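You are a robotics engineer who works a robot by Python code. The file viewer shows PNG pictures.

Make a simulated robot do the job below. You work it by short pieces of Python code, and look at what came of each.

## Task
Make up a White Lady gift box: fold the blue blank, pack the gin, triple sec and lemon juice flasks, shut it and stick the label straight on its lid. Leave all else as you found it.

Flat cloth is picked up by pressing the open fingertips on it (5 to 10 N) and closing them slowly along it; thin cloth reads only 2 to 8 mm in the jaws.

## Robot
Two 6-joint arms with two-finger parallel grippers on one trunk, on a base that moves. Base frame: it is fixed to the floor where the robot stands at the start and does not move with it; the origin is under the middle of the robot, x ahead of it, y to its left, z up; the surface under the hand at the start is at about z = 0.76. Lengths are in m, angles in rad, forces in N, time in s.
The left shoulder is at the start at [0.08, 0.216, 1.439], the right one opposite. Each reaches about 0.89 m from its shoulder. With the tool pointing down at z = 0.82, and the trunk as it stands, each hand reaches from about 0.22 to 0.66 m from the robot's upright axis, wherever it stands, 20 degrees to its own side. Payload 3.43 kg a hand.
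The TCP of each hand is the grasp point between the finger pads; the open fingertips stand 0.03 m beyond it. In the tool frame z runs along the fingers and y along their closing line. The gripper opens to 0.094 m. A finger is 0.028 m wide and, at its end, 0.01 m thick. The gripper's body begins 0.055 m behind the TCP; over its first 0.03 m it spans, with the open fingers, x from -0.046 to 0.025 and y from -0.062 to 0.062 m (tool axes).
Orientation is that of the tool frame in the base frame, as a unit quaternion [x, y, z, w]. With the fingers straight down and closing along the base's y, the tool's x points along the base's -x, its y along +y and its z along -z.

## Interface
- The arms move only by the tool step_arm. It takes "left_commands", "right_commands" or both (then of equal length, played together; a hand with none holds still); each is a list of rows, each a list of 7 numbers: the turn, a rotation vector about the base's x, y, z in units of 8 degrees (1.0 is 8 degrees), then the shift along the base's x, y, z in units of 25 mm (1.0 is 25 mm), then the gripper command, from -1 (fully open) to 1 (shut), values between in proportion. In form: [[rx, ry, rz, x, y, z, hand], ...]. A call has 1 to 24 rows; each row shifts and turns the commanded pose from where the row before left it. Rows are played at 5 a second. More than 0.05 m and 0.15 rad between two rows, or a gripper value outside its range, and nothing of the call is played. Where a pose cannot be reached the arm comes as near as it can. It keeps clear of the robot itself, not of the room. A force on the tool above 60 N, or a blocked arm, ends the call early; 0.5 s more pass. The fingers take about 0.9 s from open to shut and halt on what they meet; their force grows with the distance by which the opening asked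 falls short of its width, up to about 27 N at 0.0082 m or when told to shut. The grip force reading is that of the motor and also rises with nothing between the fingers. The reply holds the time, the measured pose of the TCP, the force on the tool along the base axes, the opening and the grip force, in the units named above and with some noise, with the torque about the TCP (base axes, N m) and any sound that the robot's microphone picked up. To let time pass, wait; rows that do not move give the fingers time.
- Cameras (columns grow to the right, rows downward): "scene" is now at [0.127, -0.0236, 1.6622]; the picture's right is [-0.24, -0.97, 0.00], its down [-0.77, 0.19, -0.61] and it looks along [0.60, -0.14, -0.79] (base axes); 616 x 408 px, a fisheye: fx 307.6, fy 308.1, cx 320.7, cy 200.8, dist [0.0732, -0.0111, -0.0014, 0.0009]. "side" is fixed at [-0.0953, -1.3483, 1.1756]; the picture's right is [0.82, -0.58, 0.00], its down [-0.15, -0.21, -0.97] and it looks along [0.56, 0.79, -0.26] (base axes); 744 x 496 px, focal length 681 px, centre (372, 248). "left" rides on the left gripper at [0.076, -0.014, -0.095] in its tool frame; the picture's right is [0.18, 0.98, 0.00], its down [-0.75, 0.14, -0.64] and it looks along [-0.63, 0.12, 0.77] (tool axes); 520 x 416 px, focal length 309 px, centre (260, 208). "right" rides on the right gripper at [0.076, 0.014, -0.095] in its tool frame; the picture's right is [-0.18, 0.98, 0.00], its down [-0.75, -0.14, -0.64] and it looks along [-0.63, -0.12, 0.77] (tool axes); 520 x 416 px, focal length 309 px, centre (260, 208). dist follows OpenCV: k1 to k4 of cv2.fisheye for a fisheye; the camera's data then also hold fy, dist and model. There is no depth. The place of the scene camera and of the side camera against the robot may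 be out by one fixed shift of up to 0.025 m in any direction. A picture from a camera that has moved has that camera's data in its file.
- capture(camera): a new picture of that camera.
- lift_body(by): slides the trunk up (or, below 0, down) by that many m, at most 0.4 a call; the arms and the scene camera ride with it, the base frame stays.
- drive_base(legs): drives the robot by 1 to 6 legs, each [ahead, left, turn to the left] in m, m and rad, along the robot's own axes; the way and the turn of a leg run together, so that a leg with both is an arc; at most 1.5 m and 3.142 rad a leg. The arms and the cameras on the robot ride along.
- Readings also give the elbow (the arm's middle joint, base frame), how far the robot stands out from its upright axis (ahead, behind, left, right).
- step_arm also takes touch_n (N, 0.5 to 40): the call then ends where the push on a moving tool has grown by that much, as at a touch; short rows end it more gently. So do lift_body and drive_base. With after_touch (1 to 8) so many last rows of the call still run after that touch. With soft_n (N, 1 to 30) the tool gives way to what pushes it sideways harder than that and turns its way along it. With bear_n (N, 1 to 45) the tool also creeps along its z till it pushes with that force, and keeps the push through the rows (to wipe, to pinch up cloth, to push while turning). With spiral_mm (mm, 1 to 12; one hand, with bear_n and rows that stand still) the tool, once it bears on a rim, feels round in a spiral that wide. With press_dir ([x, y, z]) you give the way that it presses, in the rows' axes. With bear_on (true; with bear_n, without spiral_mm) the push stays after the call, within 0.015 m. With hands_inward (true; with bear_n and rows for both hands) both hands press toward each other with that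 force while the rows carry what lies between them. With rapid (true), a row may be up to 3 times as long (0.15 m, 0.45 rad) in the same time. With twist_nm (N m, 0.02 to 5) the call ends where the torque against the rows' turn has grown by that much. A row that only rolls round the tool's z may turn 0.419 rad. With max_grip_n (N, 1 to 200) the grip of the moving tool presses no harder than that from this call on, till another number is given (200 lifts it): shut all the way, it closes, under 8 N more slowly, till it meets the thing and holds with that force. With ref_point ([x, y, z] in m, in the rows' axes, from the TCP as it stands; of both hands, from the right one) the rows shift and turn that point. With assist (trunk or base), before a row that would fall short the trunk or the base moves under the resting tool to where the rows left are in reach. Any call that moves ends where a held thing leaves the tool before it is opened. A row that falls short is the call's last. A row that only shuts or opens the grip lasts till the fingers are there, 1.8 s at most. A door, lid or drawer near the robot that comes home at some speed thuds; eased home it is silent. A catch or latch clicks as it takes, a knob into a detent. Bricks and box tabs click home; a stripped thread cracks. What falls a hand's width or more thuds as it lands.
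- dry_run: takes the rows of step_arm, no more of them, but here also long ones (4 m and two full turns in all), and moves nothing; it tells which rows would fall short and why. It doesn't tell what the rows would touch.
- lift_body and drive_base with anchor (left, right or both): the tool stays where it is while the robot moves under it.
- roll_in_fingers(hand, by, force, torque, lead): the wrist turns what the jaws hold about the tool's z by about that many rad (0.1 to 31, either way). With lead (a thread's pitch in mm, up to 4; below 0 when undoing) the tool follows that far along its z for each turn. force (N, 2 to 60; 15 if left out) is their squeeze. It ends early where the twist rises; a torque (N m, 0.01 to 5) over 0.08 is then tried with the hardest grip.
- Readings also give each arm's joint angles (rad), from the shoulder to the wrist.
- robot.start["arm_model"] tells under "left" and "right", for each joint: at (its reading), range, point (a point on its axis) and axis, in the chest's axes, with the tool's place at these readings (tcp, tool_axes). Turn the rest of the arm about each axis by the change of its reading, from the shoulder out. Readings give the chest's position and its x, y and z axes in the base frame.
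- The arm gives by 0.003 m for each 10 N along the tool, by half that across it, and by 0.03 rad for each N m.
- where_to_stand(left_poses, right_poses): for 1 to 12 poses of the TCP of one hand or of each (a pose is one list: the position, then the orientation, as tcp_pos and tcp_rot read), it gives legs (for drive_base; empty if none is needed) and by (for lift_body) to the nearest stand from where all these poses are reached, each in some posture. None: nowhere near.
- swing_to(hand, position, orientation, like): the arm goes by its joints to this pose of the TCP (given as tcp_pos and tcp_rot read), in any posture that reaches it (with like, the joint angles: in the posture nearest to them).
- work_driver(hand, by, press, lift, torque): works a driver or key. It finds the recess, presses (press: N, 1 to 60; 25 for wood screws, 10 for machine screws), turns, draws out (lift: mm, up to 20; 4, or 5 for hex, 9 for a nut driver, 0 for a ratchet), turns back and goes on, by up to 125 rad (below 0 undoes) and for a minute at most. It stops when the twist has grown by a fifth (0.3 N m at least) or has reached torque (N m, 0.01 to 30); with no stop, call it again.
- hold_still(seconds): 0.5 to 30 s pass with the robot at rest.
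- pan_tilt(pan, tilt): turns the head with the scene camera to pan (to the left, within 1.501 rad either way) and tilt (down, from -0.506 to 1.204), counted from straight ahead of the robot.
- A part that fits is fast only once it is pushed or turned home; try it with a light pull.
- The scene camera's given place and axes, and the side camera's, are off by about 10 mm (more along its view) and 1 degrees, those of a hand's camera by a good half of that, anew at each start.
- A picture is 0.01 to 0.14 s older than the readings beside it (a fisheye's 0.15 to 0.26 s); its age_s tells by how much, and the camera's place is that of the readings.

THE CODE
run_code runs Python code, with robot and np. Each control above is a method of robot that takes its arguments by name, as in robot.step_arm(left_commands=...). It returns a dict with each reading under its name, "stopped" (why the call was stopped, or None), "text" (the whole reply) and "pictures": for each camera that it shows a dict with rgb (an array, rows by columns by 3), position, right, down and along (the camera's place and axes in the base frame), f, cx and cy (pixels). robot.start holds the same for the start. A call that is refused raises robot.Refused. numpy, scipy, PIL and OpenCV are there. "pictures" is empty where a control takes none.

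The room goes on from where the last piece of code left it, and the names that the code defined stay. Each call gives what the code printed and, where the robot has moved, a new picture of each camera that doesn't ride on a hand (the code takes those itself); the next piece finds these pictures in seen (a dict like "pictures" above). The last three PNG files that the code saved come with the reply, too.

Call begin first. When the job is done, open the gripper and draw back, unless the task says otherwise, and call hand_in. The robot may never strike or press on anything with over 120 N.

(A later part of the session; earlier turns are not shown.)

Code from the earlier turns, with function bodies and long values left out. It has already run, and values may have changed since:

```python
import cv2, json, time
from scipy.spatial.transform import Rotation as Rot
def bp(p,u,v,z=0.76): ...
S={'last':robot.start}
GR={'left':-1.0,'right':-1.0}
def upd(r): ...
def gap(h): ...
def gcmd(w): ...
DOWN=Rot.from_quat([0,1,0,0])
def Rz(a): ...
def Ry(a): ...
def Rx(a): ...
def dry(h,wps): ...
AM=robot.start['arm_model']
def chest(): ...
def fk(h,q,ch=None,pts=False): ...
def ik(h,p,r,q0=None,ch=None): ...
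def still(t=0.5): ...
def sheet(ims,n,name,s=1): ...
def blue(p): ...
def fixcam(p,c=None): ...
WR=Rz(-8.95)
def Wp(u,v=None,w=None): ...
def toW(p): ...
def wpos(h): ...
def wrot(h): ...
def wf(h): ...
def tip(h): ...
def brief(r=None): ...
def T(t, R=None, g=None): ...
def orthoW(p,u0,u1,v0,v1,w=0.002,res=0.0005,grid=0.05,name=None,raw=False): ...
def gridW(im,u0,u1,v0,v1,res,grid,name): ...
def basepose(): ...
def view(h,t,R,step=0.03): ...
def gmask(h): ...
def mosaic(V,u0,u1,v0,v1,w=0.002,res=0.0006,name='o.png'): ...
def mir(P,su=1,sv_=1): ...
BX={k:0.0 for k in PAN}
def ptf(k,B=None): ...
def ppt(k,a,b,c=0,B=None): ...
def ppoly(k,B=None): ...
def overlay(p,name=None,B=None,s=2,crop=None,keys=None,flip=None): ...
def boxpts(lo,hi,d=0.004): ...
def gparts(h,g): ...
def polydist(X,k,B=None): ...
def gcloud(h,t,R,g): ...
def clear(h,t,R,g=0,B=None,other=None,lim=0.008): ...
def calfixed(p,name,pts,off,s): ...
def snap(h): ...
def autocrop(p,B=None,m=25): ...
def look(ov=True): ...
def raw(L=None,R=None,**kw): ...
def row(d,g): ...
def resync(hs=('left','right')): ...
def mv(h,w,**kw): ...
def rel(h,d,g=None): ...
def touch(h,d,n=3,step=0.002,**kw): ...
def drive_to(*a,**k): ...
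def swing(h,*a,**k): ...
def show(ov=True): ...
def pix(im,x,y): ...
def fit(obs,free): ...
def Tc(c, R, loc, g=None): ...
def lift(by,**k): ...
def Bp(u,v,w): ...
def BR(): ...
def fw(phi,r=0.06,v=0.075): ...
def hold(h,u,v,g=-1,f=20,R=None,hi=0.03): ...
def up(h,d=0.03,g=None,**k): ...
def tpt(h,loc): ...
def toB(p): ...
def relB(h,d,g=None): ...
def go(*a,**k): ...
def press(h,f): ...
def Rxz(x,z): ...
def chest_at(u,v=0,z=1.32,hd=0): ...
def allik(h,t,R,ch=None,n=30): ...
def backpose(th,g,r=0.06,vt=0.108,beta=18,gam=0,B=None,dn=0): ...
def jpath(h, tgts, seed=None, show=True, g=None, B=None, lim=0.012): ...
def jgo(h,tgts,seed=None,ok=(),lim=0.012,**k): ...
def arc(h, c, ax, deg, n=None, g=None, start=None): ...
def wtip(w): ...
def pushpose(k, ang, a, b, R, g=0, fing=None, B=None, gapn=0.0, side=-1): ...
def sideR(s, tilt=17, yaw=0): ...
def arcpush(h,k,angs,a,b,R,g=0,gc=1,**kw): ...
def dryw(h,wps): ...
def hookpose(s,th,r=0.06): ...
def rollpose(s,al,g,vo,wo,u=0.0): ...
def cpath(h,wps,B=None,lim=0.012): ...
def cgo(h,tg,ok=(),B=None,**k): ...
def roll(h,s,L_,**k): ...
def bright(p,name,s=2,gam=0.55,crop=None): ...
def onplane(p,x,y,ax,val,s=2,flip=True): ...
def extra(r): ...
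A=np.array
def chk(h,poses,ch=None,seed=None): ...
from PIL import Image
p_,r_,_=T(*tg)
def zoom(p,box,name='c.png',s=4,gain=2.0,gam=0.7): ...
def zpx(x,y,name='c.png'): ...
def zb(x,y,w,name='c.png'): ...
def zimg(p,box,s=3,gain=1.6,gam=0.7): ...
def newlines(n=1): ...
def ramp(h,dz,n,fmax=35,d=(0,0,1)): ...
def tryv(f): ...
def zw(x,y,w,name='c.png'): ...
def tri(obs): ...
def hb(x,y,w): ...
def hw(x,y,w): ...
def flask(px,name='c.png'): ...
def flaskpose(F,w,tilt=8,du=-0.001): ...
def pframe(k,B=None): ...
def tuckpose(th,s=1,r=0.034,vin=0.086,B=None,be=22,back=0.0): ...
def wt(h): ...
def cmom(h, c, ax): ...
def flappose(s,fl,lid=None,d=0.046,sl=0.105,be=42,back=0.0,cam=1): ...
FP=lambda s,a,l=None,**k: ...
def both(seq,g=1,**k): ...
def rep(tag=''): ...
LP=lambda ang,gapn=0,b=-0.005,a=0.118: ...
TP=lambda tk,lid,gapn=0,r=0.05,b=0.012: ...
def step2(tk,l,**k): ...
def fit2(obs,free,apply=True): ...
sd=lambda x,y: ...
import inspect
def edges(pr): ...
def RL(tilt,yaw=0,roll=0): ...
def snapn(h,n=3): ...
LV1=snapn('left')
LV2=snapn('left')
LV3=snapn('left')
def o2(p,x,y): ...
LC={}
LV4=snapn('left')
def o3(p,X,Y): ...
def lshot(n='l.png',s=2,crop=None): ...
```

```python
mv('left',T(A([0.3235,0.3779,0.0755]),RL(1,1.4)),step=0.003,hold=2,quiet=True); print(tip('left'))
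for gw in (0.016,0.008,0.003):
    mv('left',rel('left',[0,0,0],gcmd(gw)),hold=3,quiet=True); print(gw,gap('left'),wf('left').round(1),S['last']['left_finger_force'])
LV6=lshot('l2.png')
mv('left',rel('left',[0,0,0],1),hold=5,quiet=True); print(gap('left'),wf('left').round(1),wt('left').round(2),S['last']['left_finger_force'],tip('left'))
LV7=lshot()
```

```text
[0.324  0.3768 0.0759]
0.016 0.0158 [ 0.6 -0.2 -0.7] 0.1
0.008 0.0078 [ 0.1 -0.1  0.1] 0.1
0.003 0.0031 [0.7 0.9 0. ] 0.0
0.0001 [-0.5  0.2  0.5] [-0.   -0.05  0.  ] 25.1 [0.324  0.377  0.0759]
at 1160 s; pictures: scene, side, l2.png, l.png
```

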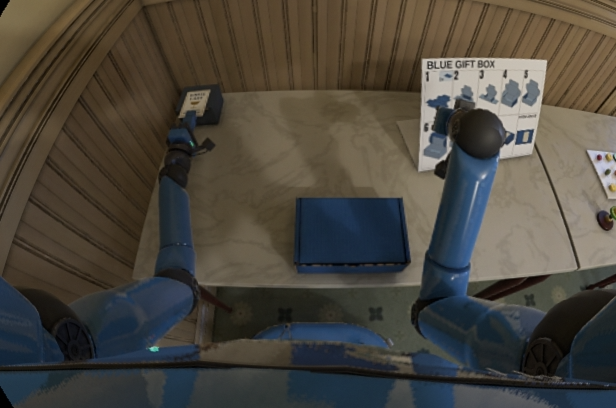

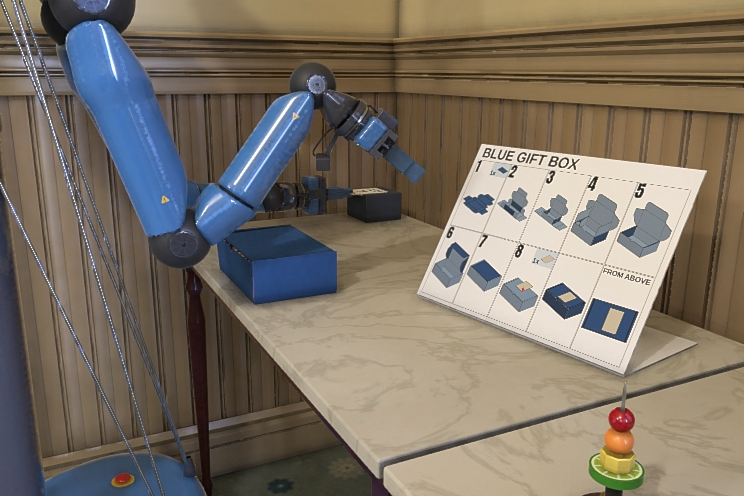

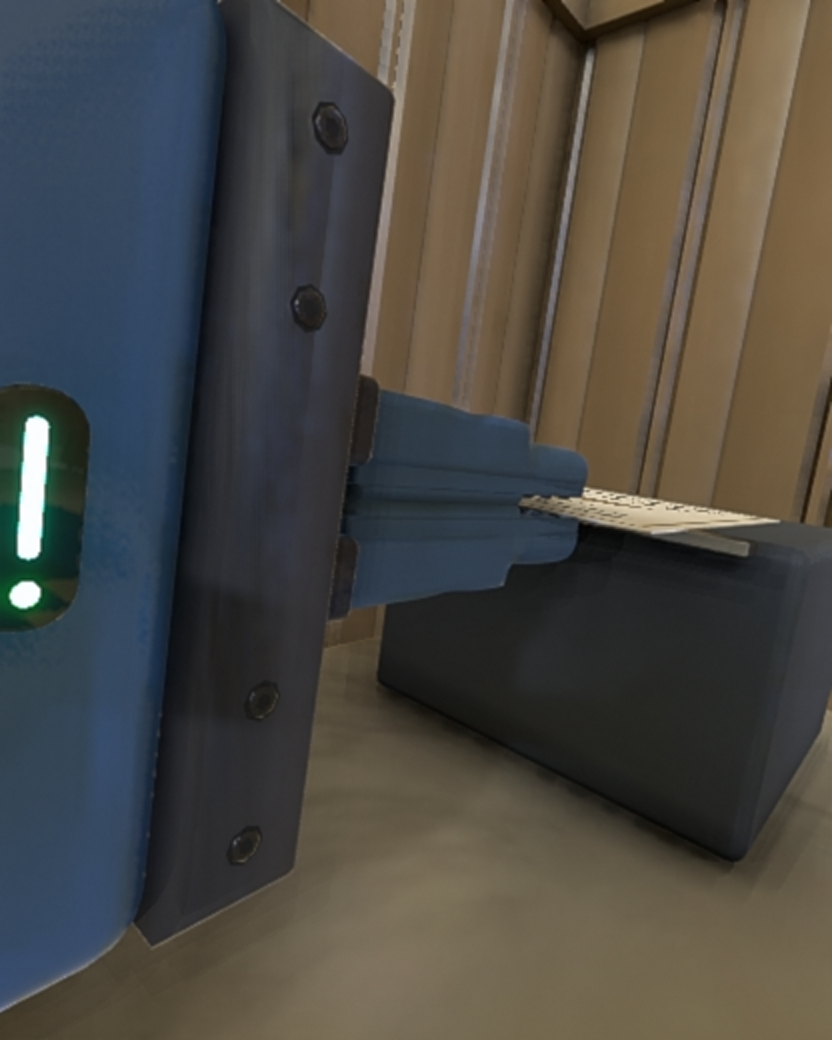

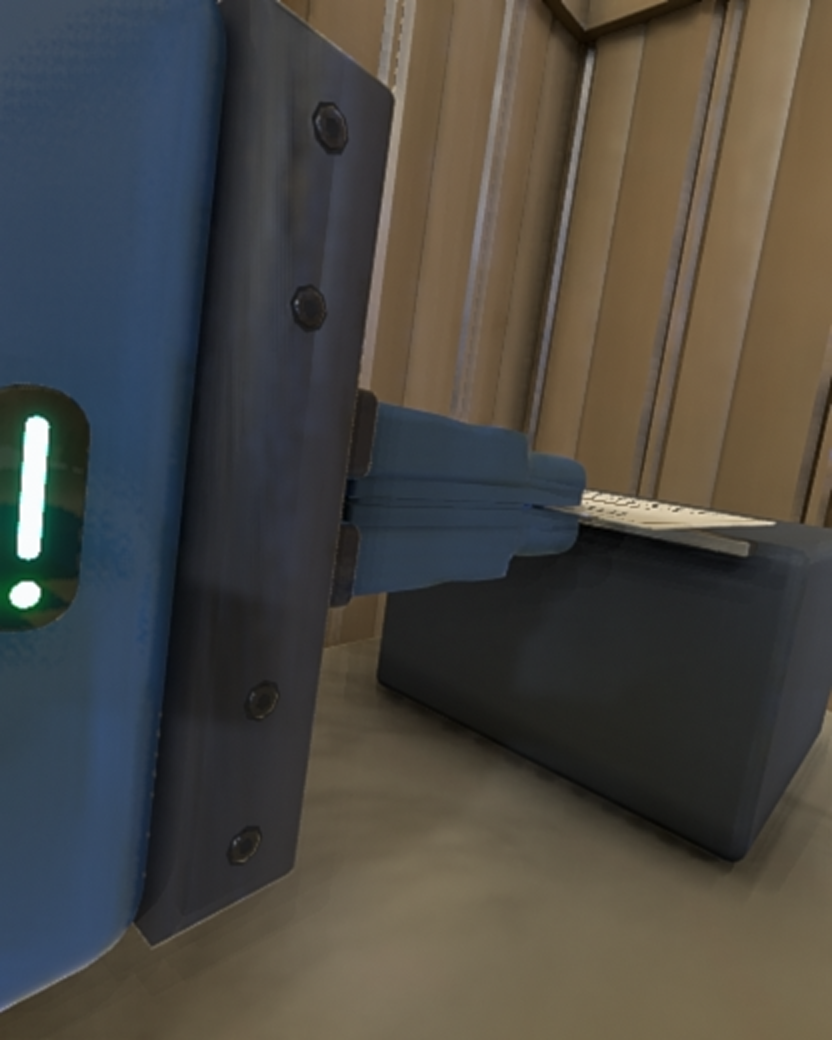

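```python
for i in range(5):
    mv('left',rel('left',Rz(1.4).apply([-0.003,0,0.001])),step=0.004,hold=3,quiet=True); print(i,wf('left').round(1),wt('left').round(2),tip('left'),gap('left'))
    if np.linalg.norm(wf('left'))>8: break
LV8=lshot()
zoom(snapn('side'),(290,160,420,240),'c.png',s=8,gain=1.6)
```

```text
0 [-0.1 -0.9  0.2] [ 0.   -0.01  0.  ] [0.3198 0.3778 0.0773] 0.0001
1 [-1.  -0.1 -0.5] [0.   0.   0.02] [0.3189 0.3782 0.078 ] 0.0001
2 [ 0.5 -0.3 -0.4] [-0.01  0.02  0.01] [0.3149 0.377  0.0798] 0.0001
3 [-1.  -0.1  0.4] [ 0.   -0.02 -0.02] [0.3121 0.378  0.0812] 0.0001
4 [ 0.3 -0.2  0.4] [-0.02 -0.01 -0.01] [0.3091 0.3765 0.0802] 0.0001
at 1164 s; pictures: scene, side, l.png, c.png
```

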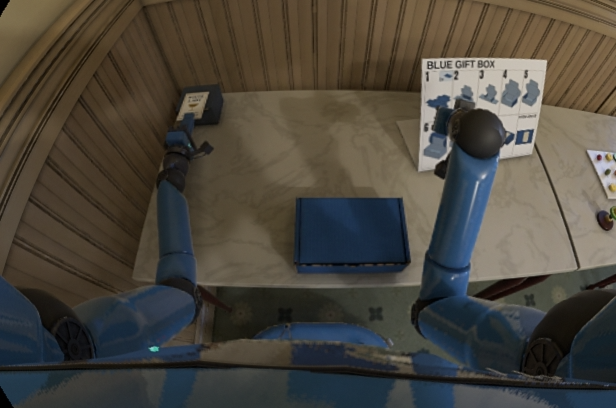

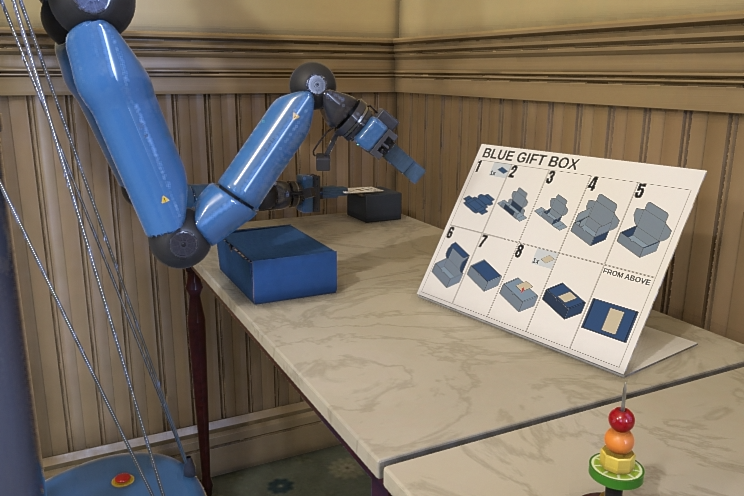

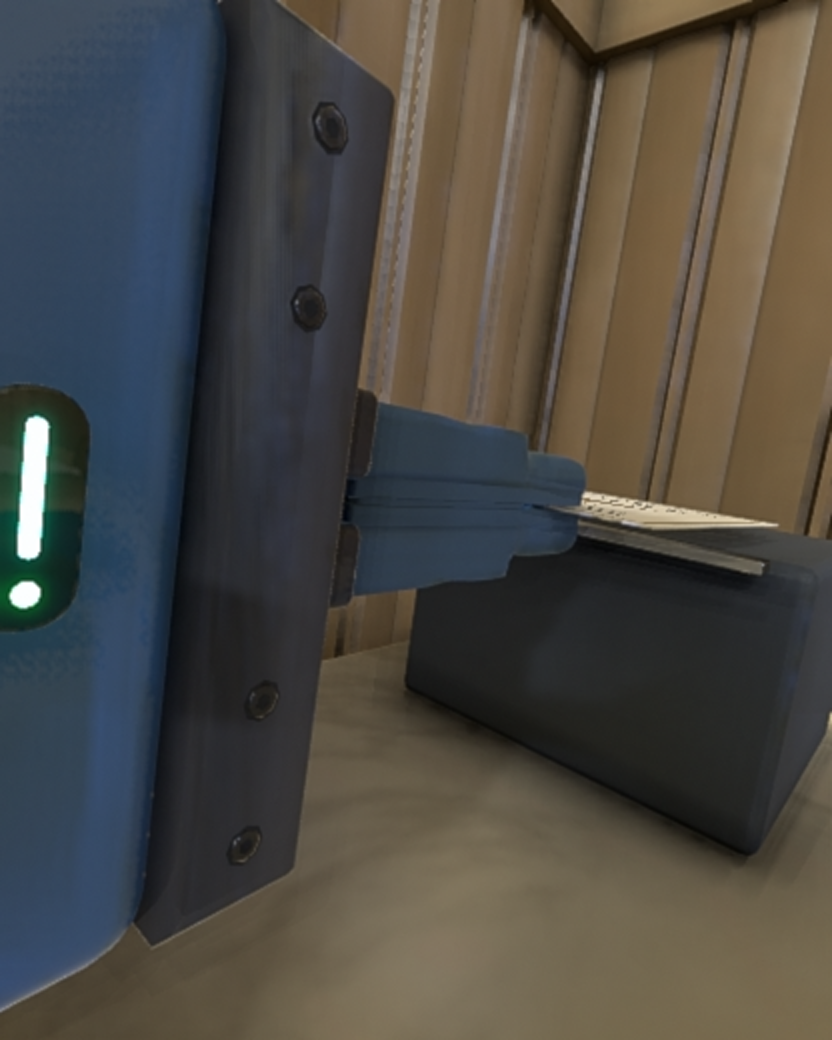

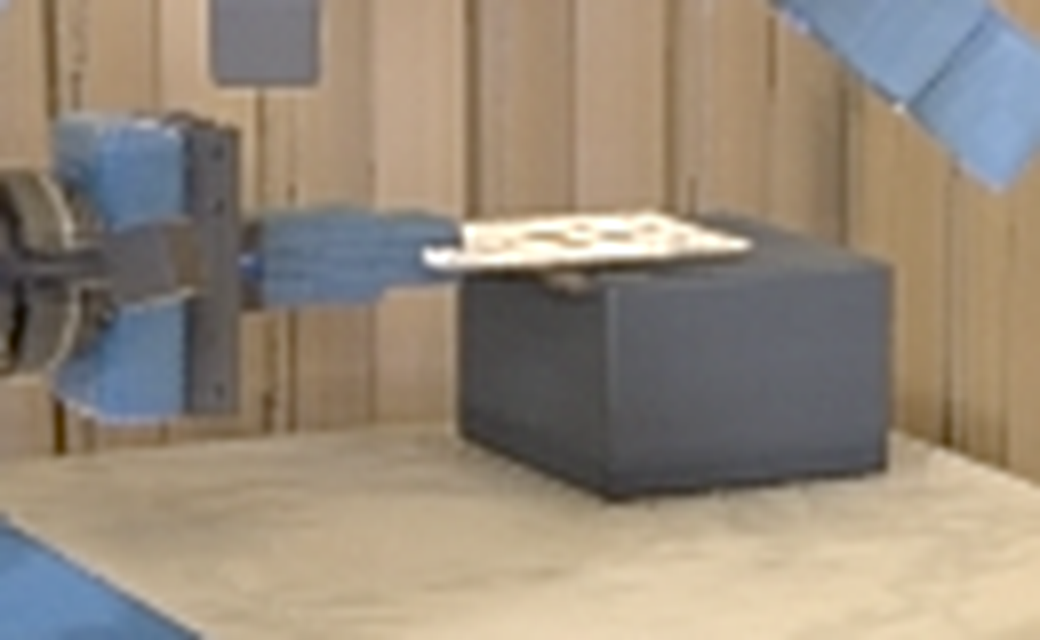

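```python
cgo('left',[(A([0.28,0.377,0.11]),RL(3,1.4),None),(A([0.20,0.36,0.18]),RL(12,0),None)],step=0.012,ang=0.04,hold=2)
LV9=lshot()
print(A(S['last']['left_joint angles']).round(2))
for st in [(-0.628,-0.064,1.31),(-0.68,-0.064,1.31),(-0.68,-0.064,1.25),(-0.66,-0.0,1.31)]:
    ch=chest_at(*st); print(st)
    for sd in ([-0.79,-0.04,0,1.51,1.61,0.79,0.04],[-0.79,-0.04,0,1.51,-1.5,-0.79,3.1]):
        chk('left',[(A([-0.08,-0.086,0.13]),RL(6)),(A([-0.08,-0.086,0.092]),RL(6)),(A([-0.12,-0.086,0.097]),RL(6))],ch,A(sd))
    chk('right',[(Bp(0.045,-0.021,0.08),BR()*Ry(-5)*Rz(90)*DOWN),(Bp(0.045,-0.021,0.15),BR()*Ry(-10)*Rz(90)*DOWN),(Bp(0.0,-0.021,0.08),BR()*Ry(-5)*Rz(90)*DOWN)],ch,A([-0.48,0.4,0,1.76,-0.12,-1.92,-1.16]))
print(np.array(AM['left']['range']))
```

```text
cpath left {}
[ 0.4  -0.02  0.    2.04  0.6  -0.76  1.02]
(-0.628, -0.064, 1.31)
[-0.08  -0.086  0.13 ] [-0.79 -0.06  0.    1.65  1.73  0.8  -0.13] 0.0000 wrist v -0.086
[-0.08  -0.086  0.092] [-0.79 -0.04  0.    1.51  1.61  0.79  0.04] 0.0000 wrist v -0.086
[-0.12  -0.086  0.097] [-0.88 -0.12  0.    1.6   1.64  0.88  0.03] 0.0000 wrist v -0.086
[-0.08  -0.086  0.13 ] [-0.79 -0.06  0.    1.65 -1.4  -0.8   3.  ] 0.0012 wrist v -0.086
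[-0.08  -0.086  0.092] [-0.78 -0.05  0.    1.58 -1.38 -0.78  3.  ] 0.0155 wrist v -0.086
[-0.12  -0.086  0.097] [-0.87 -0.13  0.    1.67 -1.38 -0.87  3.  ] 0.0157 wrist v -0.086
[ 0.007 -0.085  0.08 ] [-0.35  0.65  0.    1.12 -0.03 -1.69 -1.24] 0.0000 wrist v -0.086
[ 0.007 -0.085  0.15 ] [-0.36  0.64  0.    1.37 -0.06 -1.84 -1.24] 0.0000 wrist v -0.086
[-0.038 -0.086  0.08 ] [-0.38  0.52  0.    1.36 -0.03 -1.79 -1.22] 0.0000 wrist v -0.086
(-0.68, -0.064, 1.31)
[-0.08  -0.086  0.13 ] [-0.69  0.05  0.    1.53  1.74  0.7  -0.13] 0.0000 wrist v -0.086
[-0.08  -0.086  0.092] [-0.69  0.07  0.    1.38  1.59  0.69  0.06] 0.0000 wrist v -0.086
[-0.12  -0.086  0.097] [-0.77 -0.02  0.    1.5   1.63  0.76  0.02] 0.0000 wrist v -0.086
[-0.08  -0.086  0.13 ] [-0.69  0.05  0.    1.53 -1.4  -0.7   3.  ] 0.0005 wrist v -0.086
[-0.08  -0.086  0.092] [-0.68  0.05  0.    1.46 -1.38 -0.67  3.  ] 0.0148 wrist v -0.086
[-0.12  -0.086  0.097] [-0.76 -0.03  0.    1.56 -1.38 -0.75  3.  ] 0.0133 wrist v -0.086
[ 0.007 -0.085  0.08 ] [-0.32  0.86  0.    0.74 -0.03 -1.52 -1.26] 0.0000 wrist v -0.086
[ 0.007 -0.085  0.15 ] [-0.33  0.79  0.    1.08 -0.05 -1.71 -1.27] 0.0000 wrist v -0.086
[-0.038 -0.086  0.08 ] [-0.34  0.68  0.    1.08 -0.03 -1.68 -1.24] 0.0000 wrist v -0.086
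(-0.68, -0.064, 1.25)
[-0.08  -0.086  0.13 ] [-0.69  0.05  0.    1.72  1.95  0.75 -0.41] 0.0000 wrist v -0.086
[-0.08  -0.086  0.092] [-0.69  0.04  0.    1.6   1.82  0.71 -0.24] 0.0000 wrist v -0.086
[-0.12  -0.086  0.097] [-0.77 -0.04  0.    1.71  1.82  0.79 -0.25] 0.0000 wrist v -0.086
[-0.08  -0.086  0.13 ] [-0.69  0.05  0.    1.72 -1.2  -0.75  2.73] 0.0000 wrist v -0.086
[-0.08  -0.086  0.092] [-0.69  0.04  0.    1.6  -1.32 -0.71  2.9 ] 0.0000 wrist v -0.086
[-0.12  -0.086  0.097] [-0.77 -0.04  0.    1.71 -1.32 -0.79  2.89] 0.0000 wrist v -0.086
[ 0.007 -0.085  0.08 ] [-0.32  0.86  0.    0.92 -0.03 -1.7  -1.27] 0.0000 wrist v -0.086
[ 0.007 -0.085  0.15 ] [-0.33  0.85  0.    1.17 -0.06 -1.85 -1.27] 0.0000 wrist v -0.086
[-0.038 -0.086  0.08 ] [-0.34  0.71  0.    1.21 -0.03 -1.84 -1.25] 0.0000 wrist v -0.086
(-0.66, -0.0, 1.31)
[-0.08  -0.086  0.13 ] [-0.85  0.14  0.    1.42  1.7   0.85 -0.07] 0.0000 wrist v -0.086
[-0.08  -0.086  0.092] [-0.85  0.16  0.    1.27  1.58  0.84  0.1 ] 0.0000 wrist v -0.086
[-0.12  -0.086  0.097] [-0.93  0.08  0.    1.39  1.62  0.92  0.05] 0.0000 wrist v -0.086
[-0.08  -0.086  0.13 ] [-0.84  0.13  0.    1.45 -1.39 -0.85  3.  ] 0.0060 wrist v -0.086
[-0.08  -0.086  0.092] [-0.83  0.13  0.    1.38 -1.37 -0.82  3.  ] 0.0206 wrist v -0.086
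[-0.12  -0.086  0.097] [-0.91  0.06  0.    1.48 -1.37 -0.91  3.  ] 0.0186 wrist v -0.086
[ 0.007 -0.085  0.08 ] [-0.23  0.7   0.    1.04 -0.02 -1.66 -1.36] 0.0000 wrist v -0.086
[ 0.007 -0.085  0.15 ] [-0.23  0.67  0.    1.3  -0.04 -1.81 -1.36] 0.0000 wrist v -0.086
[-0.038 -0.086  0.08 ] [-0.24  0.55  0.    1.3  -0.02 -1.77 -1.35] 0.0000 wrist v -0.086
[[-1.8675  1.8675]
 [-1.1519  2.1642]
 [ 0.      0.    ]
 [ 0.0349  2.5656]
 [-2.8623  2.8623]
 [-2.0071  2.0071]
 [-3.002   3.002 ]]
at 1167 s; pictures: scene, side, l.png
```

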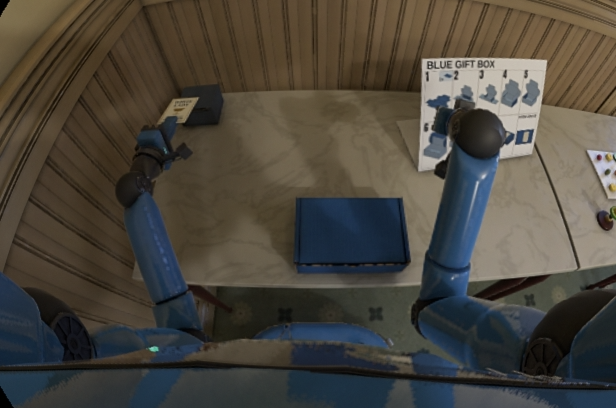

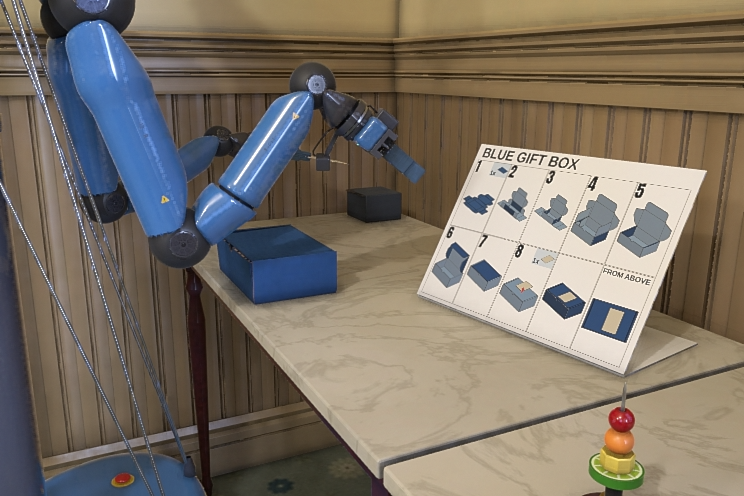

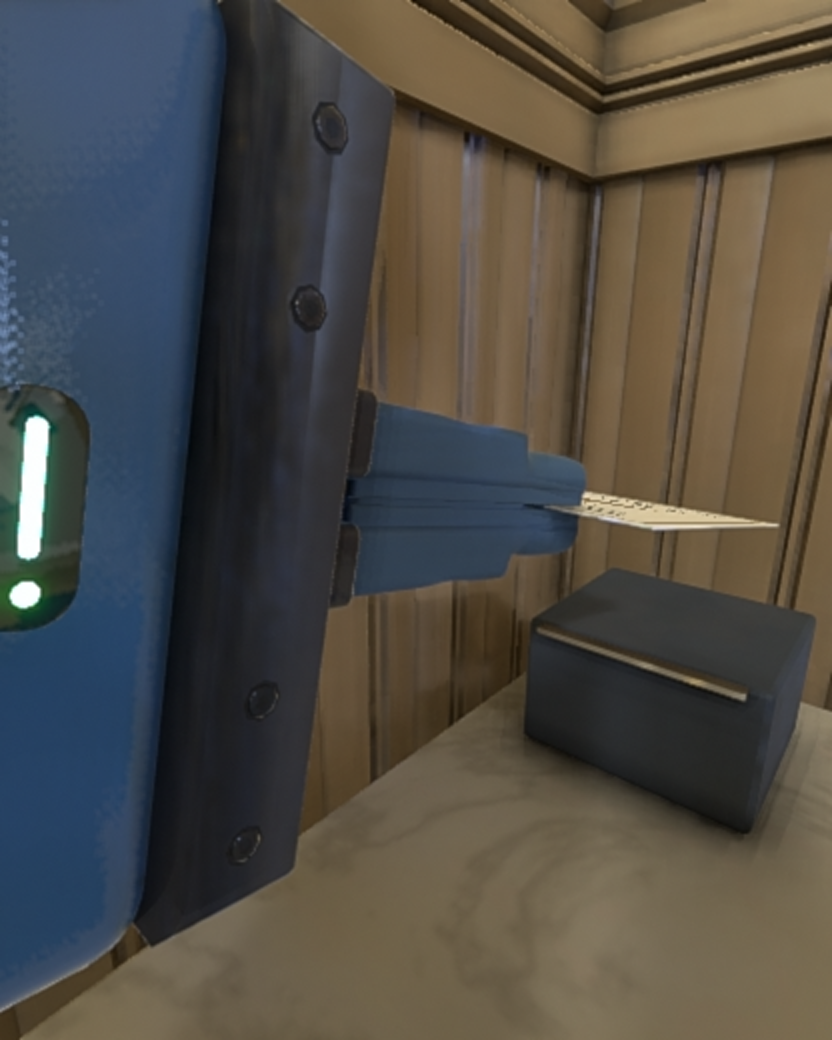

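```python
lift(0.06)
drive_to(-0.645,-0.064,0)
print(tip('left'),tip('right'),A(S['last']['left_joint angles']).round(2))
tg=(A([-0.08,-0.086,0.22]),RL(6,0.7))
chk('left',[tg],None,A([-0.79,-0.06,0,1.65,1.73,0.8,-0.13]))
p,r,_=T(*tg); q1,e=ik('left',p,r,A([-0.79,-0.06,0,1.65,1.73,0.8,-0.13]))
q0=A(S['last']['left_joint angles'],float)
for k in np.linspace(0,1,7):
    pp,RR=fk('left',q0+(q1-q0)*k); Rw=WR.inv()*Rot.from_matrix(RR); print(round(k,2),(toW(pp)+Rw.apply([0,0,0.03])).round(3),(toW(pp)+Rw.apply([0,0,0.13])).round(3),Rw.apply([0,1,0]).round(2))
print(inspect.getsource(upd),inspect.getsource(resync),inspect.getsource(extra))
```

```text
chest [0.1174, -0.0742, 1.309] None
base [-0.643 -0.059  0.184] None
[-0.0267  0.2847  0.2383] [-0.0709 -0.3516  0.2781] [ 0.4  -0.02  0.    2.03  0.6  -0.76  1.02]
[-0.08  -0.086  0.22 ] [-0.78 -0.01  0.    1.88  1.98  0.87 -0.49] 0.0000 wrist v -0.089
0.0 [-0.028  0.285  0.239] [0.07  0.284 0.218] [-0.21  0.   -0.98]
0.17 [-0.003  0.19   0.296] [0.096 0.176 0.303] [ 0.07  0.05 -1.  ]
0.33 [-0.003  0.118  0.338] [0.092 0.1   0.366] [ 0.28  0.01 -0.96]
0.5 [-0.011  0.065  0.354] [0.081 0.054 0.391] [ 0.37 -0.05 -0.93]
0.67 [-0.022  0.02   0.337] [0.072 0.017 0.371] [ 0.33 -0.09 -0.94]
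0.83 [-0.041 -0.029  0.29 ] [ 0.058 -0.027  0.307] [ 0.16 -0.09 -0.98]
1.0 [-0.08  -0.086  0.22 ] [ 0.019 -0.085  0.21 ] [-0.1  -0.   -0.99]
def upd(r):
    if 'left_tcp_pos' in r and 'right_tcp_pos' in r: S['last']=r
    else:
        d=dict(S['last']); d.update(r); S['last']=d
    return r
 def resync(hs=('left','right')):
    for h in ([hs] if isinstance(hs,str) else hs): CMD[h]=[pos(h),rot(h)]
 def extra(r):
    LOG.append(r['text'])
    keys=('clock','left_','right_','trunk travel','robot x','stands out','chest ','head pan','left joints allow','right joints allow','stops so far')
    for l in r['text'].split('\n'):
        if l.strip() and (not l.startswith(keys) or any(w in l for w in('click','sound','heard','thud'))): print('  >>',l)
at 1171 s; pictures: scene, side
```

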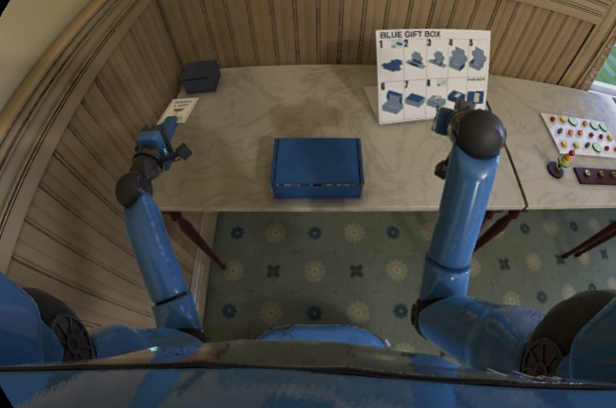

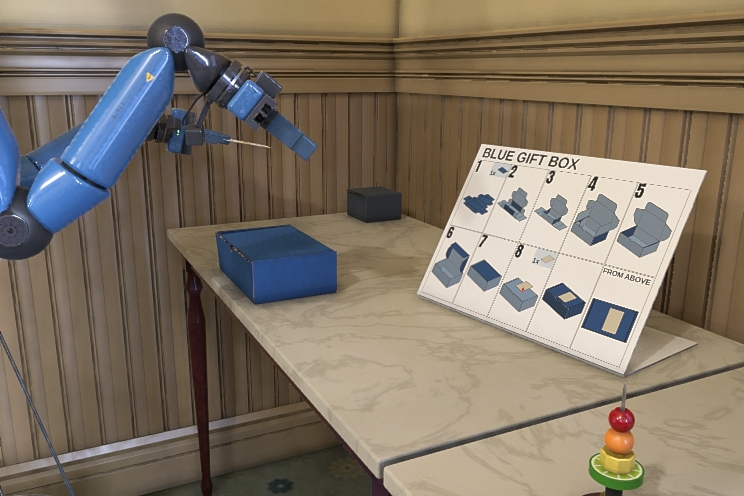

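```python
r_=upd(robot.swing_to(hand='left',position=[float(x) for x in p],orientation=[float(x) for x in r.as_quat()],like=[float(x) for x in q1])); extra(r_); resync()
print(r_['stopped'],tip('left'),A(S['last']['left_joint angles']).round(2),gap('left'),GR)
def LT(du=0,dv=0,w=0.13,tilt=6,yaw=0,roll=0): return (Bp(-0.0395+du,-0.021+dv,w),RL(tilt,BX['yaw']+yaw,roll))
cgo('left',[(*LT(w=0.135),None)],step=0.012,hold=2)
LV10=lshot()
p_=snapn('scene'); zoom(p_,(255,115,385,215),'c.png',s=8,gain=1.5)
```

```text
Traceback (most recent call last):
  File "code201", line 2, in <module>
    r_=upd(robot.swing_to(hand='left',position=[float(x) for x in p],orientation=[float(x) for x in r.as_quat()],like=[float(x) for x in q1])); extra(r_); resync()
           ~~~~~~~~~~~~~~^^^^^^^^^^^^^^^^^^^^^^^^^^^^^^^^^^^^^^^^^^^^^^^^^^^^^^^^^^^^^^^^^^^^^^^^^^^^^^^^^^^^^^^^^^^^^^^^^^^^^^^^^^^^^^^^^^^^
Refused: it found no way there; nothing moved
at 1171 s; pictures: scene, side
```

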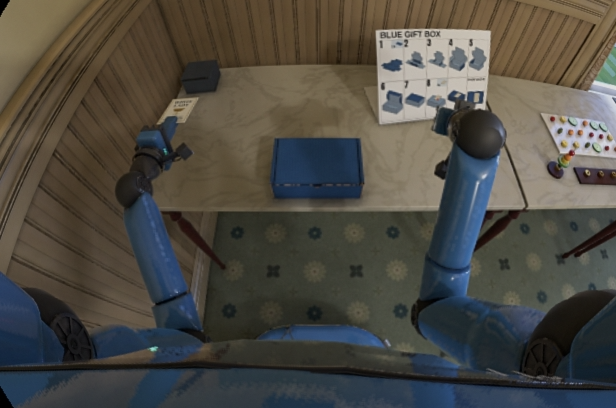

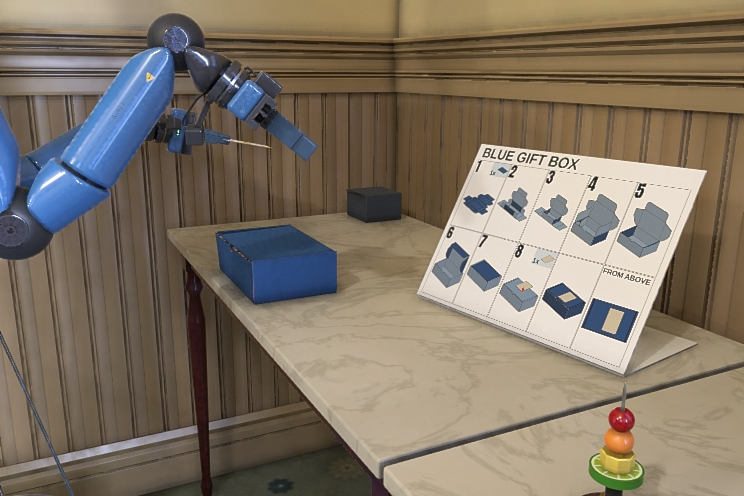

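```python
wp=[]
for k in np.linspace(0,1,21)[1:]:
    pp,RR=fk('left',q0+(q1-q0)*k); wp.append((pp,Rot.from_matrix(RR),None))
dryw('left',wp)
w=robot.where_to_stand(left_poses=[[float(x) for x in np.r_[T(*t)[0],T(*t)[1].as_quat()]] for t in [tg,(A([-0.08,-0.086,0.092]),RL(6,0.7)),(A([-0.12,-0.086,0.097]),RL(6,0.7))]])
print(w['text'])
```

```text
dry left every row is in reach
legs: []
by: 0.0
at 1171 s; pictures: scene, side
```

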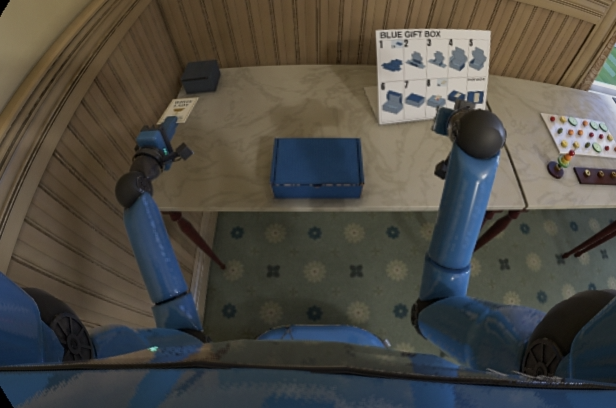

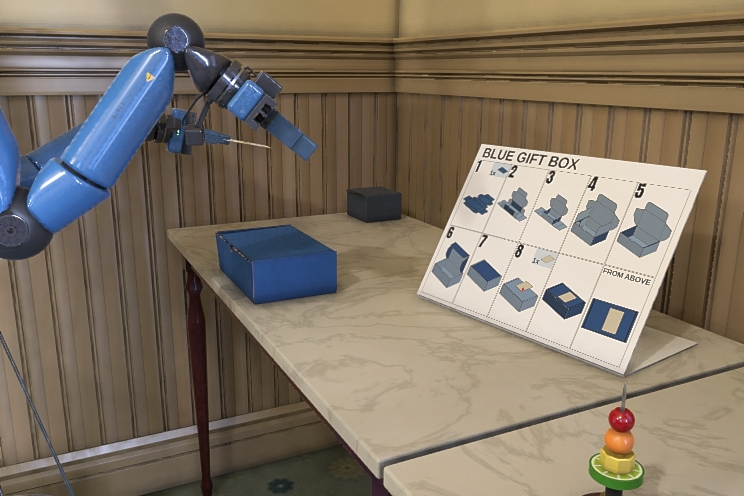

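```python
def jq(k):
    pp,RR=fk('left',q0+(q1-q0)*k); return (pp,Rot.from_matrix(RR),None)
mv('left',[jq(k) for k in np.linspace(0,0.32,8)[1:]],quiet=True,step=0.03,ang=0.1)
print(A(S['last']['left_joint angles']).round(2))
try:
    pp,rr,_=jq(0.65)
    r_=upd(robot.swing_to(hand='left',position=[float(x) for x in pp],orientation=[float(x) for x in rr.as_quat()],like=[float(x) for x in q0+(q1-q0)*0.65])); extra(r_); resync()
except robot.Refused as e:
    print('refused',e)
print(tip('left'),A(S['last']['left_joint angles']).round(2))
```

```text
[ 0.03 -0.02  0.    1.99  1.05 -0.25  0.53]
refused it found no way there; nothing moved
[-0.0061  0.1231  0.3371] [ 0.03 -0.02  0.    1.99  1.05 -0.25  0.53]
at 1173 s; pictures: scene, side
```

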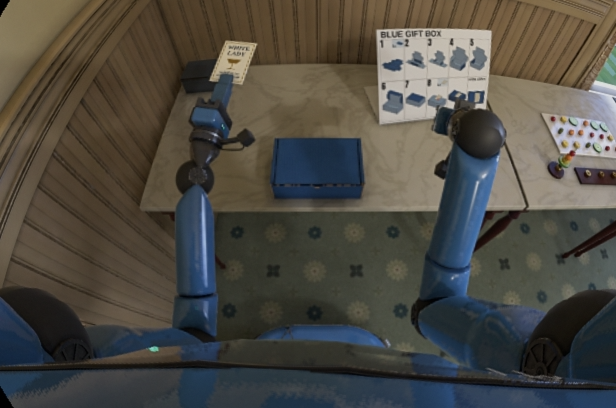

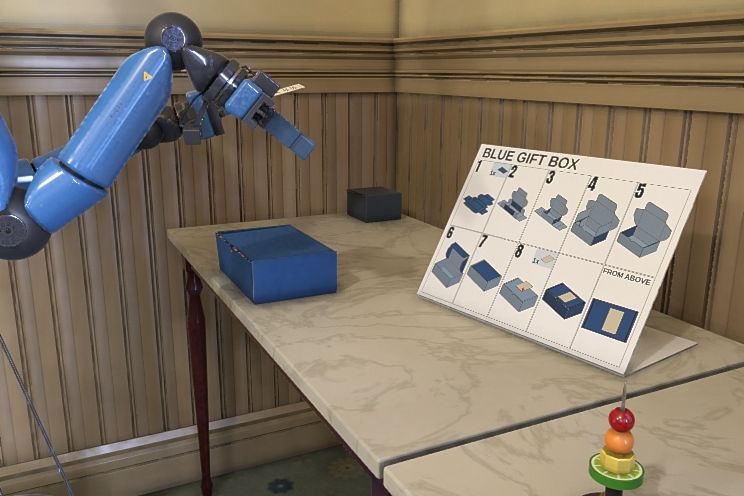

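```python
try:
    mv('left',[jq(k) for k in (0.38,0.44,0.50,0.56,0.62,0.68)],quiet=True,step=0.045,ang=0.145)
except RuntimeError as e: print('err',e)
print(tip('left'),A(S['last']['left_joint angles']).round(2),(q0+(q1-q0)*0.68).round(2))
```

```text
[-0.0273  0.0164  0.3361] [-0.4  -0.01  0.    1.93  1.53  0.35  0.  ] [-0.4  -0.01  0.    1.93  1.54  0.35 -0.01]
at 1175 s; pictures: scene, side
```

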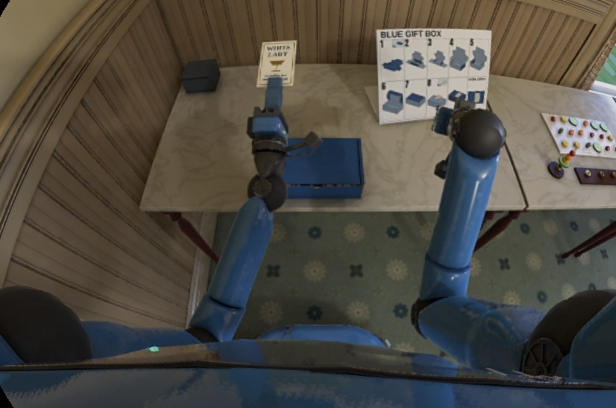

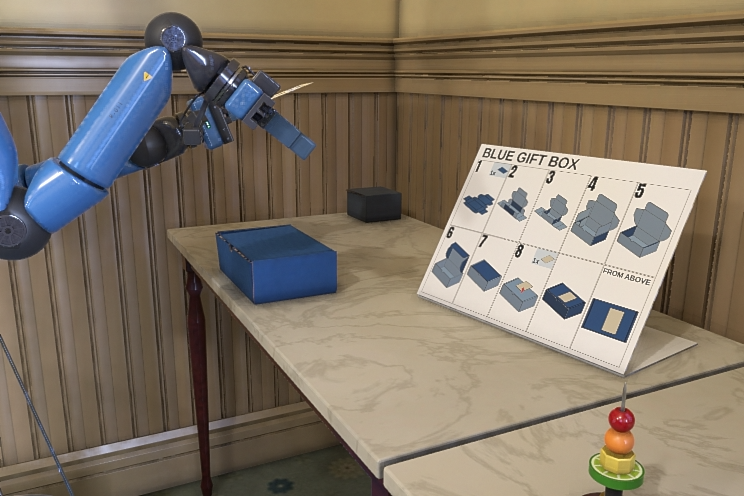

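```python
def LT(du=0,dv=0,w=0.13,tilt=6,yaw=0,roll=0): return (Bp(-0.0395+du,-0.021+dv,w),RL(tilt,BX['yaw']+yaw,roll))
mv('left',[jq(k) for k in (0.74,0.8,0.86,0.93,1.0)],quiet=True,step=0.03,ang=0.1)
cgo('left',[(*LT(w=0.12),None)],step=0.012,hold=2)
print(tip('left'),A(S['last']['left_joint angles']).round(2))
LV10=lshot()
p_=snapn('scene'); zoom(p_,(255,115,385,215),'c.png',s=8,gain=1.5)
chk('right',[(Bp(0.02,-0.10,0.17),BR()*Ry(-15)*Rz(90)*DOWN),(Bp(0.08,-0.0,0.15),BR()*Ry(-12)*Rz(90)*DOWN)])
```

```text
cpath left {}
[-0.0782 -0.0863  0.1214] [-0.77 -0.01  0.    1.57  1.71  0.78 -0.09]
[-0.017 -0.165  0.17 ] [-0.22  0.52  0.    1.63 -0.06 -1.89 -1.38] 0.0000 wrist v -0.165
[ 0.041 -0.064  0.15 ] [-0.36  0.78  0.    1.09 -0.07 -1.68 -1.24] 0.0000 wrist v -0.064
at 1179 s; pictures: scene, side, l.png, c.png
```

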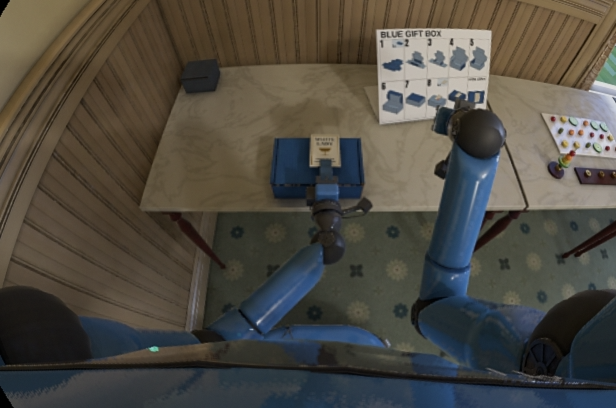

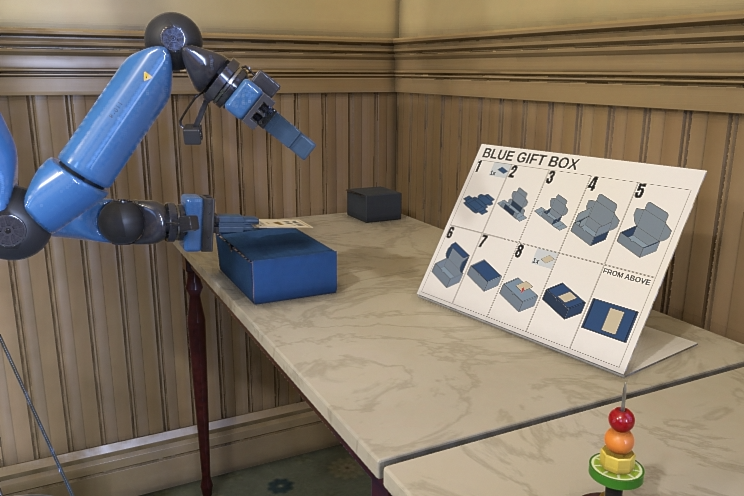

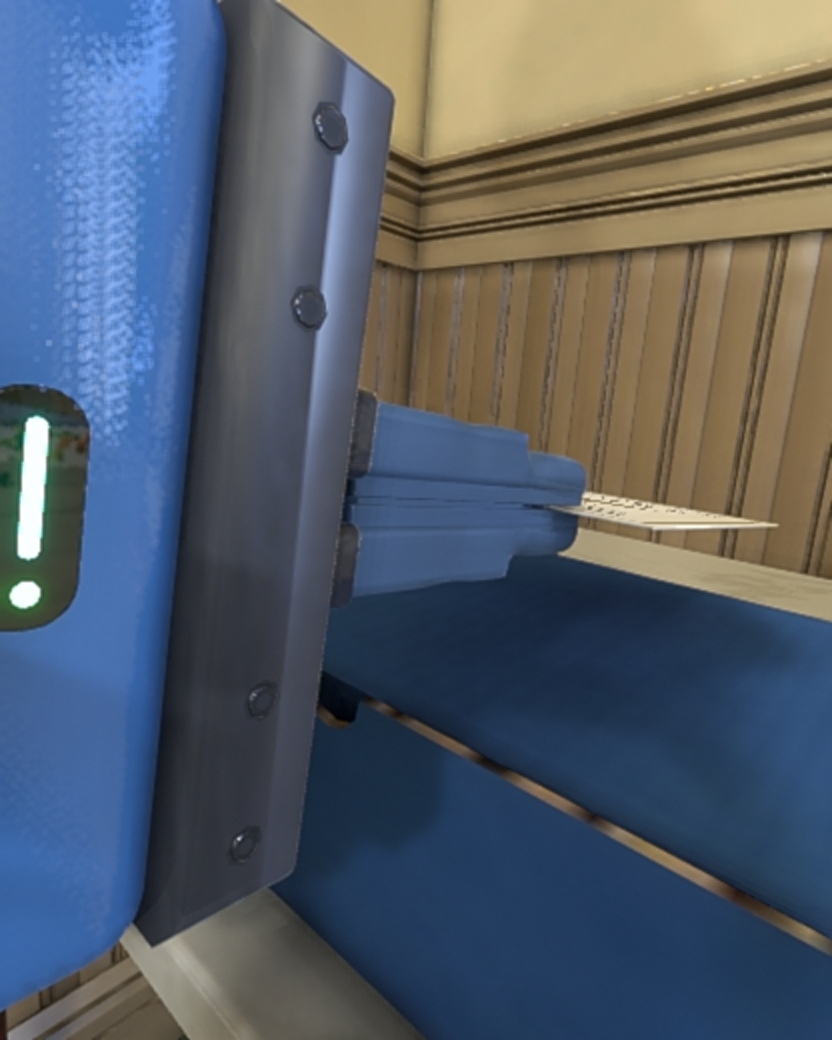

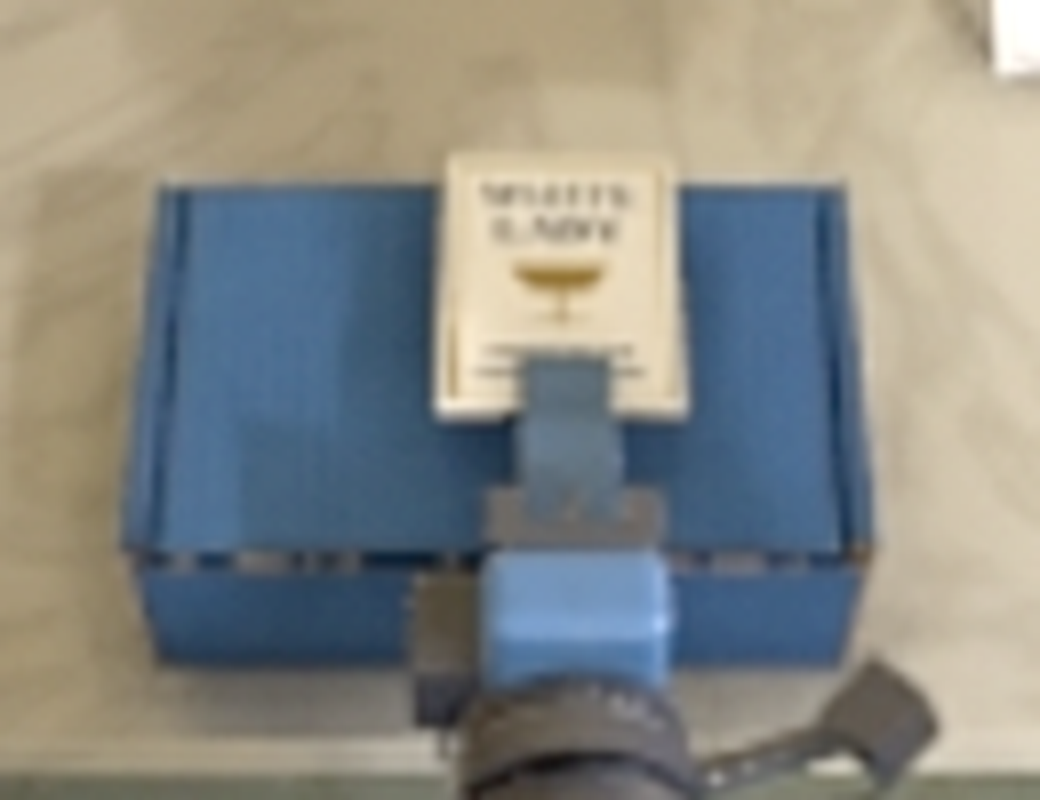

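```python
cgo('left',[(*LT(w=0.102),None)],step=0.006,hold=2,ok=('lid','front','tuck'))
jgo('right',[(Bp(0.03,-0.16,0.25),BR()*Ry(-30)*Rz(45)*DOWN,-1),(Bp(0.04,0.0,0.20),BR()*Ry(-14)*Rx(-8)*Rz(90)*DOWN,-1)],quiet=True)
still(0.6)
RV1=snapn('right'); Image.fromarray(cv2.resize(RV1['rgb'][::-1,::-1],None,fx=2,fy=2,interpolation=cv2.INTER_CUBIC)).save('r.png')
print(toB(tip('left')),toB(toW(RV1['position'])))
```

```text
cpath left {}
jpath right 17 q [-0.45  0.73  0.    1.35 -0.24 -1.9  -1.22] {}
[-0.0398 -0.0213  0.1053] [-0.0042 -0.0619  0.3334]
at 1185 s; pictures: scene, side, r.png
```

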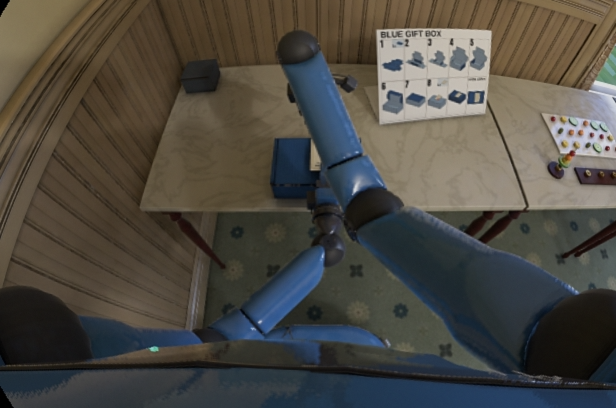

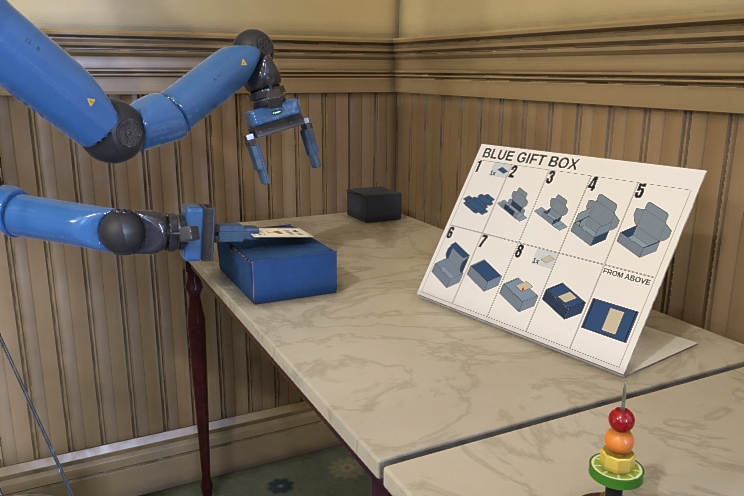

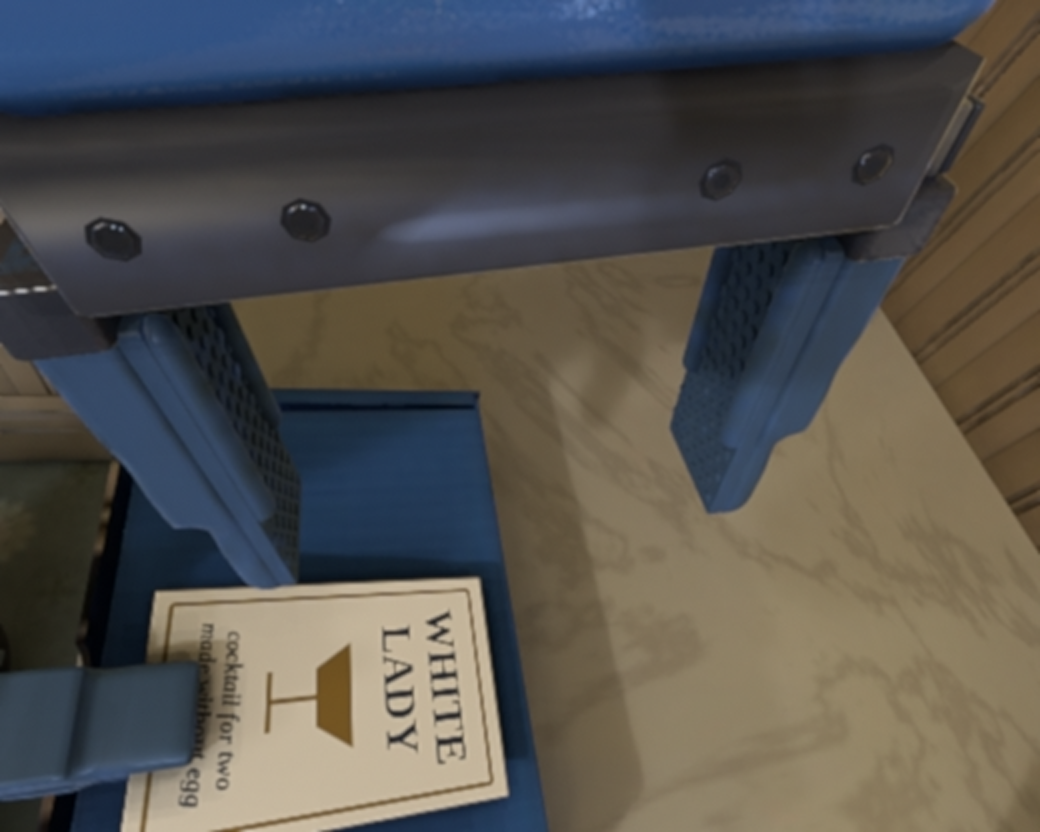

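```python
cgo('right',[(Bp(0.03,-0.10,0.21),BR()*Ry(-16)*Rx(-8)*Rz(90)*DOWN,-1)]); still(0.6)
RV2=snapn('right'); Image.fromarray(cv2.resize(RV2['rgb'][::-1,::-1],None,fx=2,fy=2,interpolation=cv2.INTER_CUBIC)).save('r.png')
zoom(RV2,(40,150,300,416),'c.png',s=4,gain=2.0)
```

```text
cpath right {}
at 1188 s; pictures: scene, side, r.png, c.png
```

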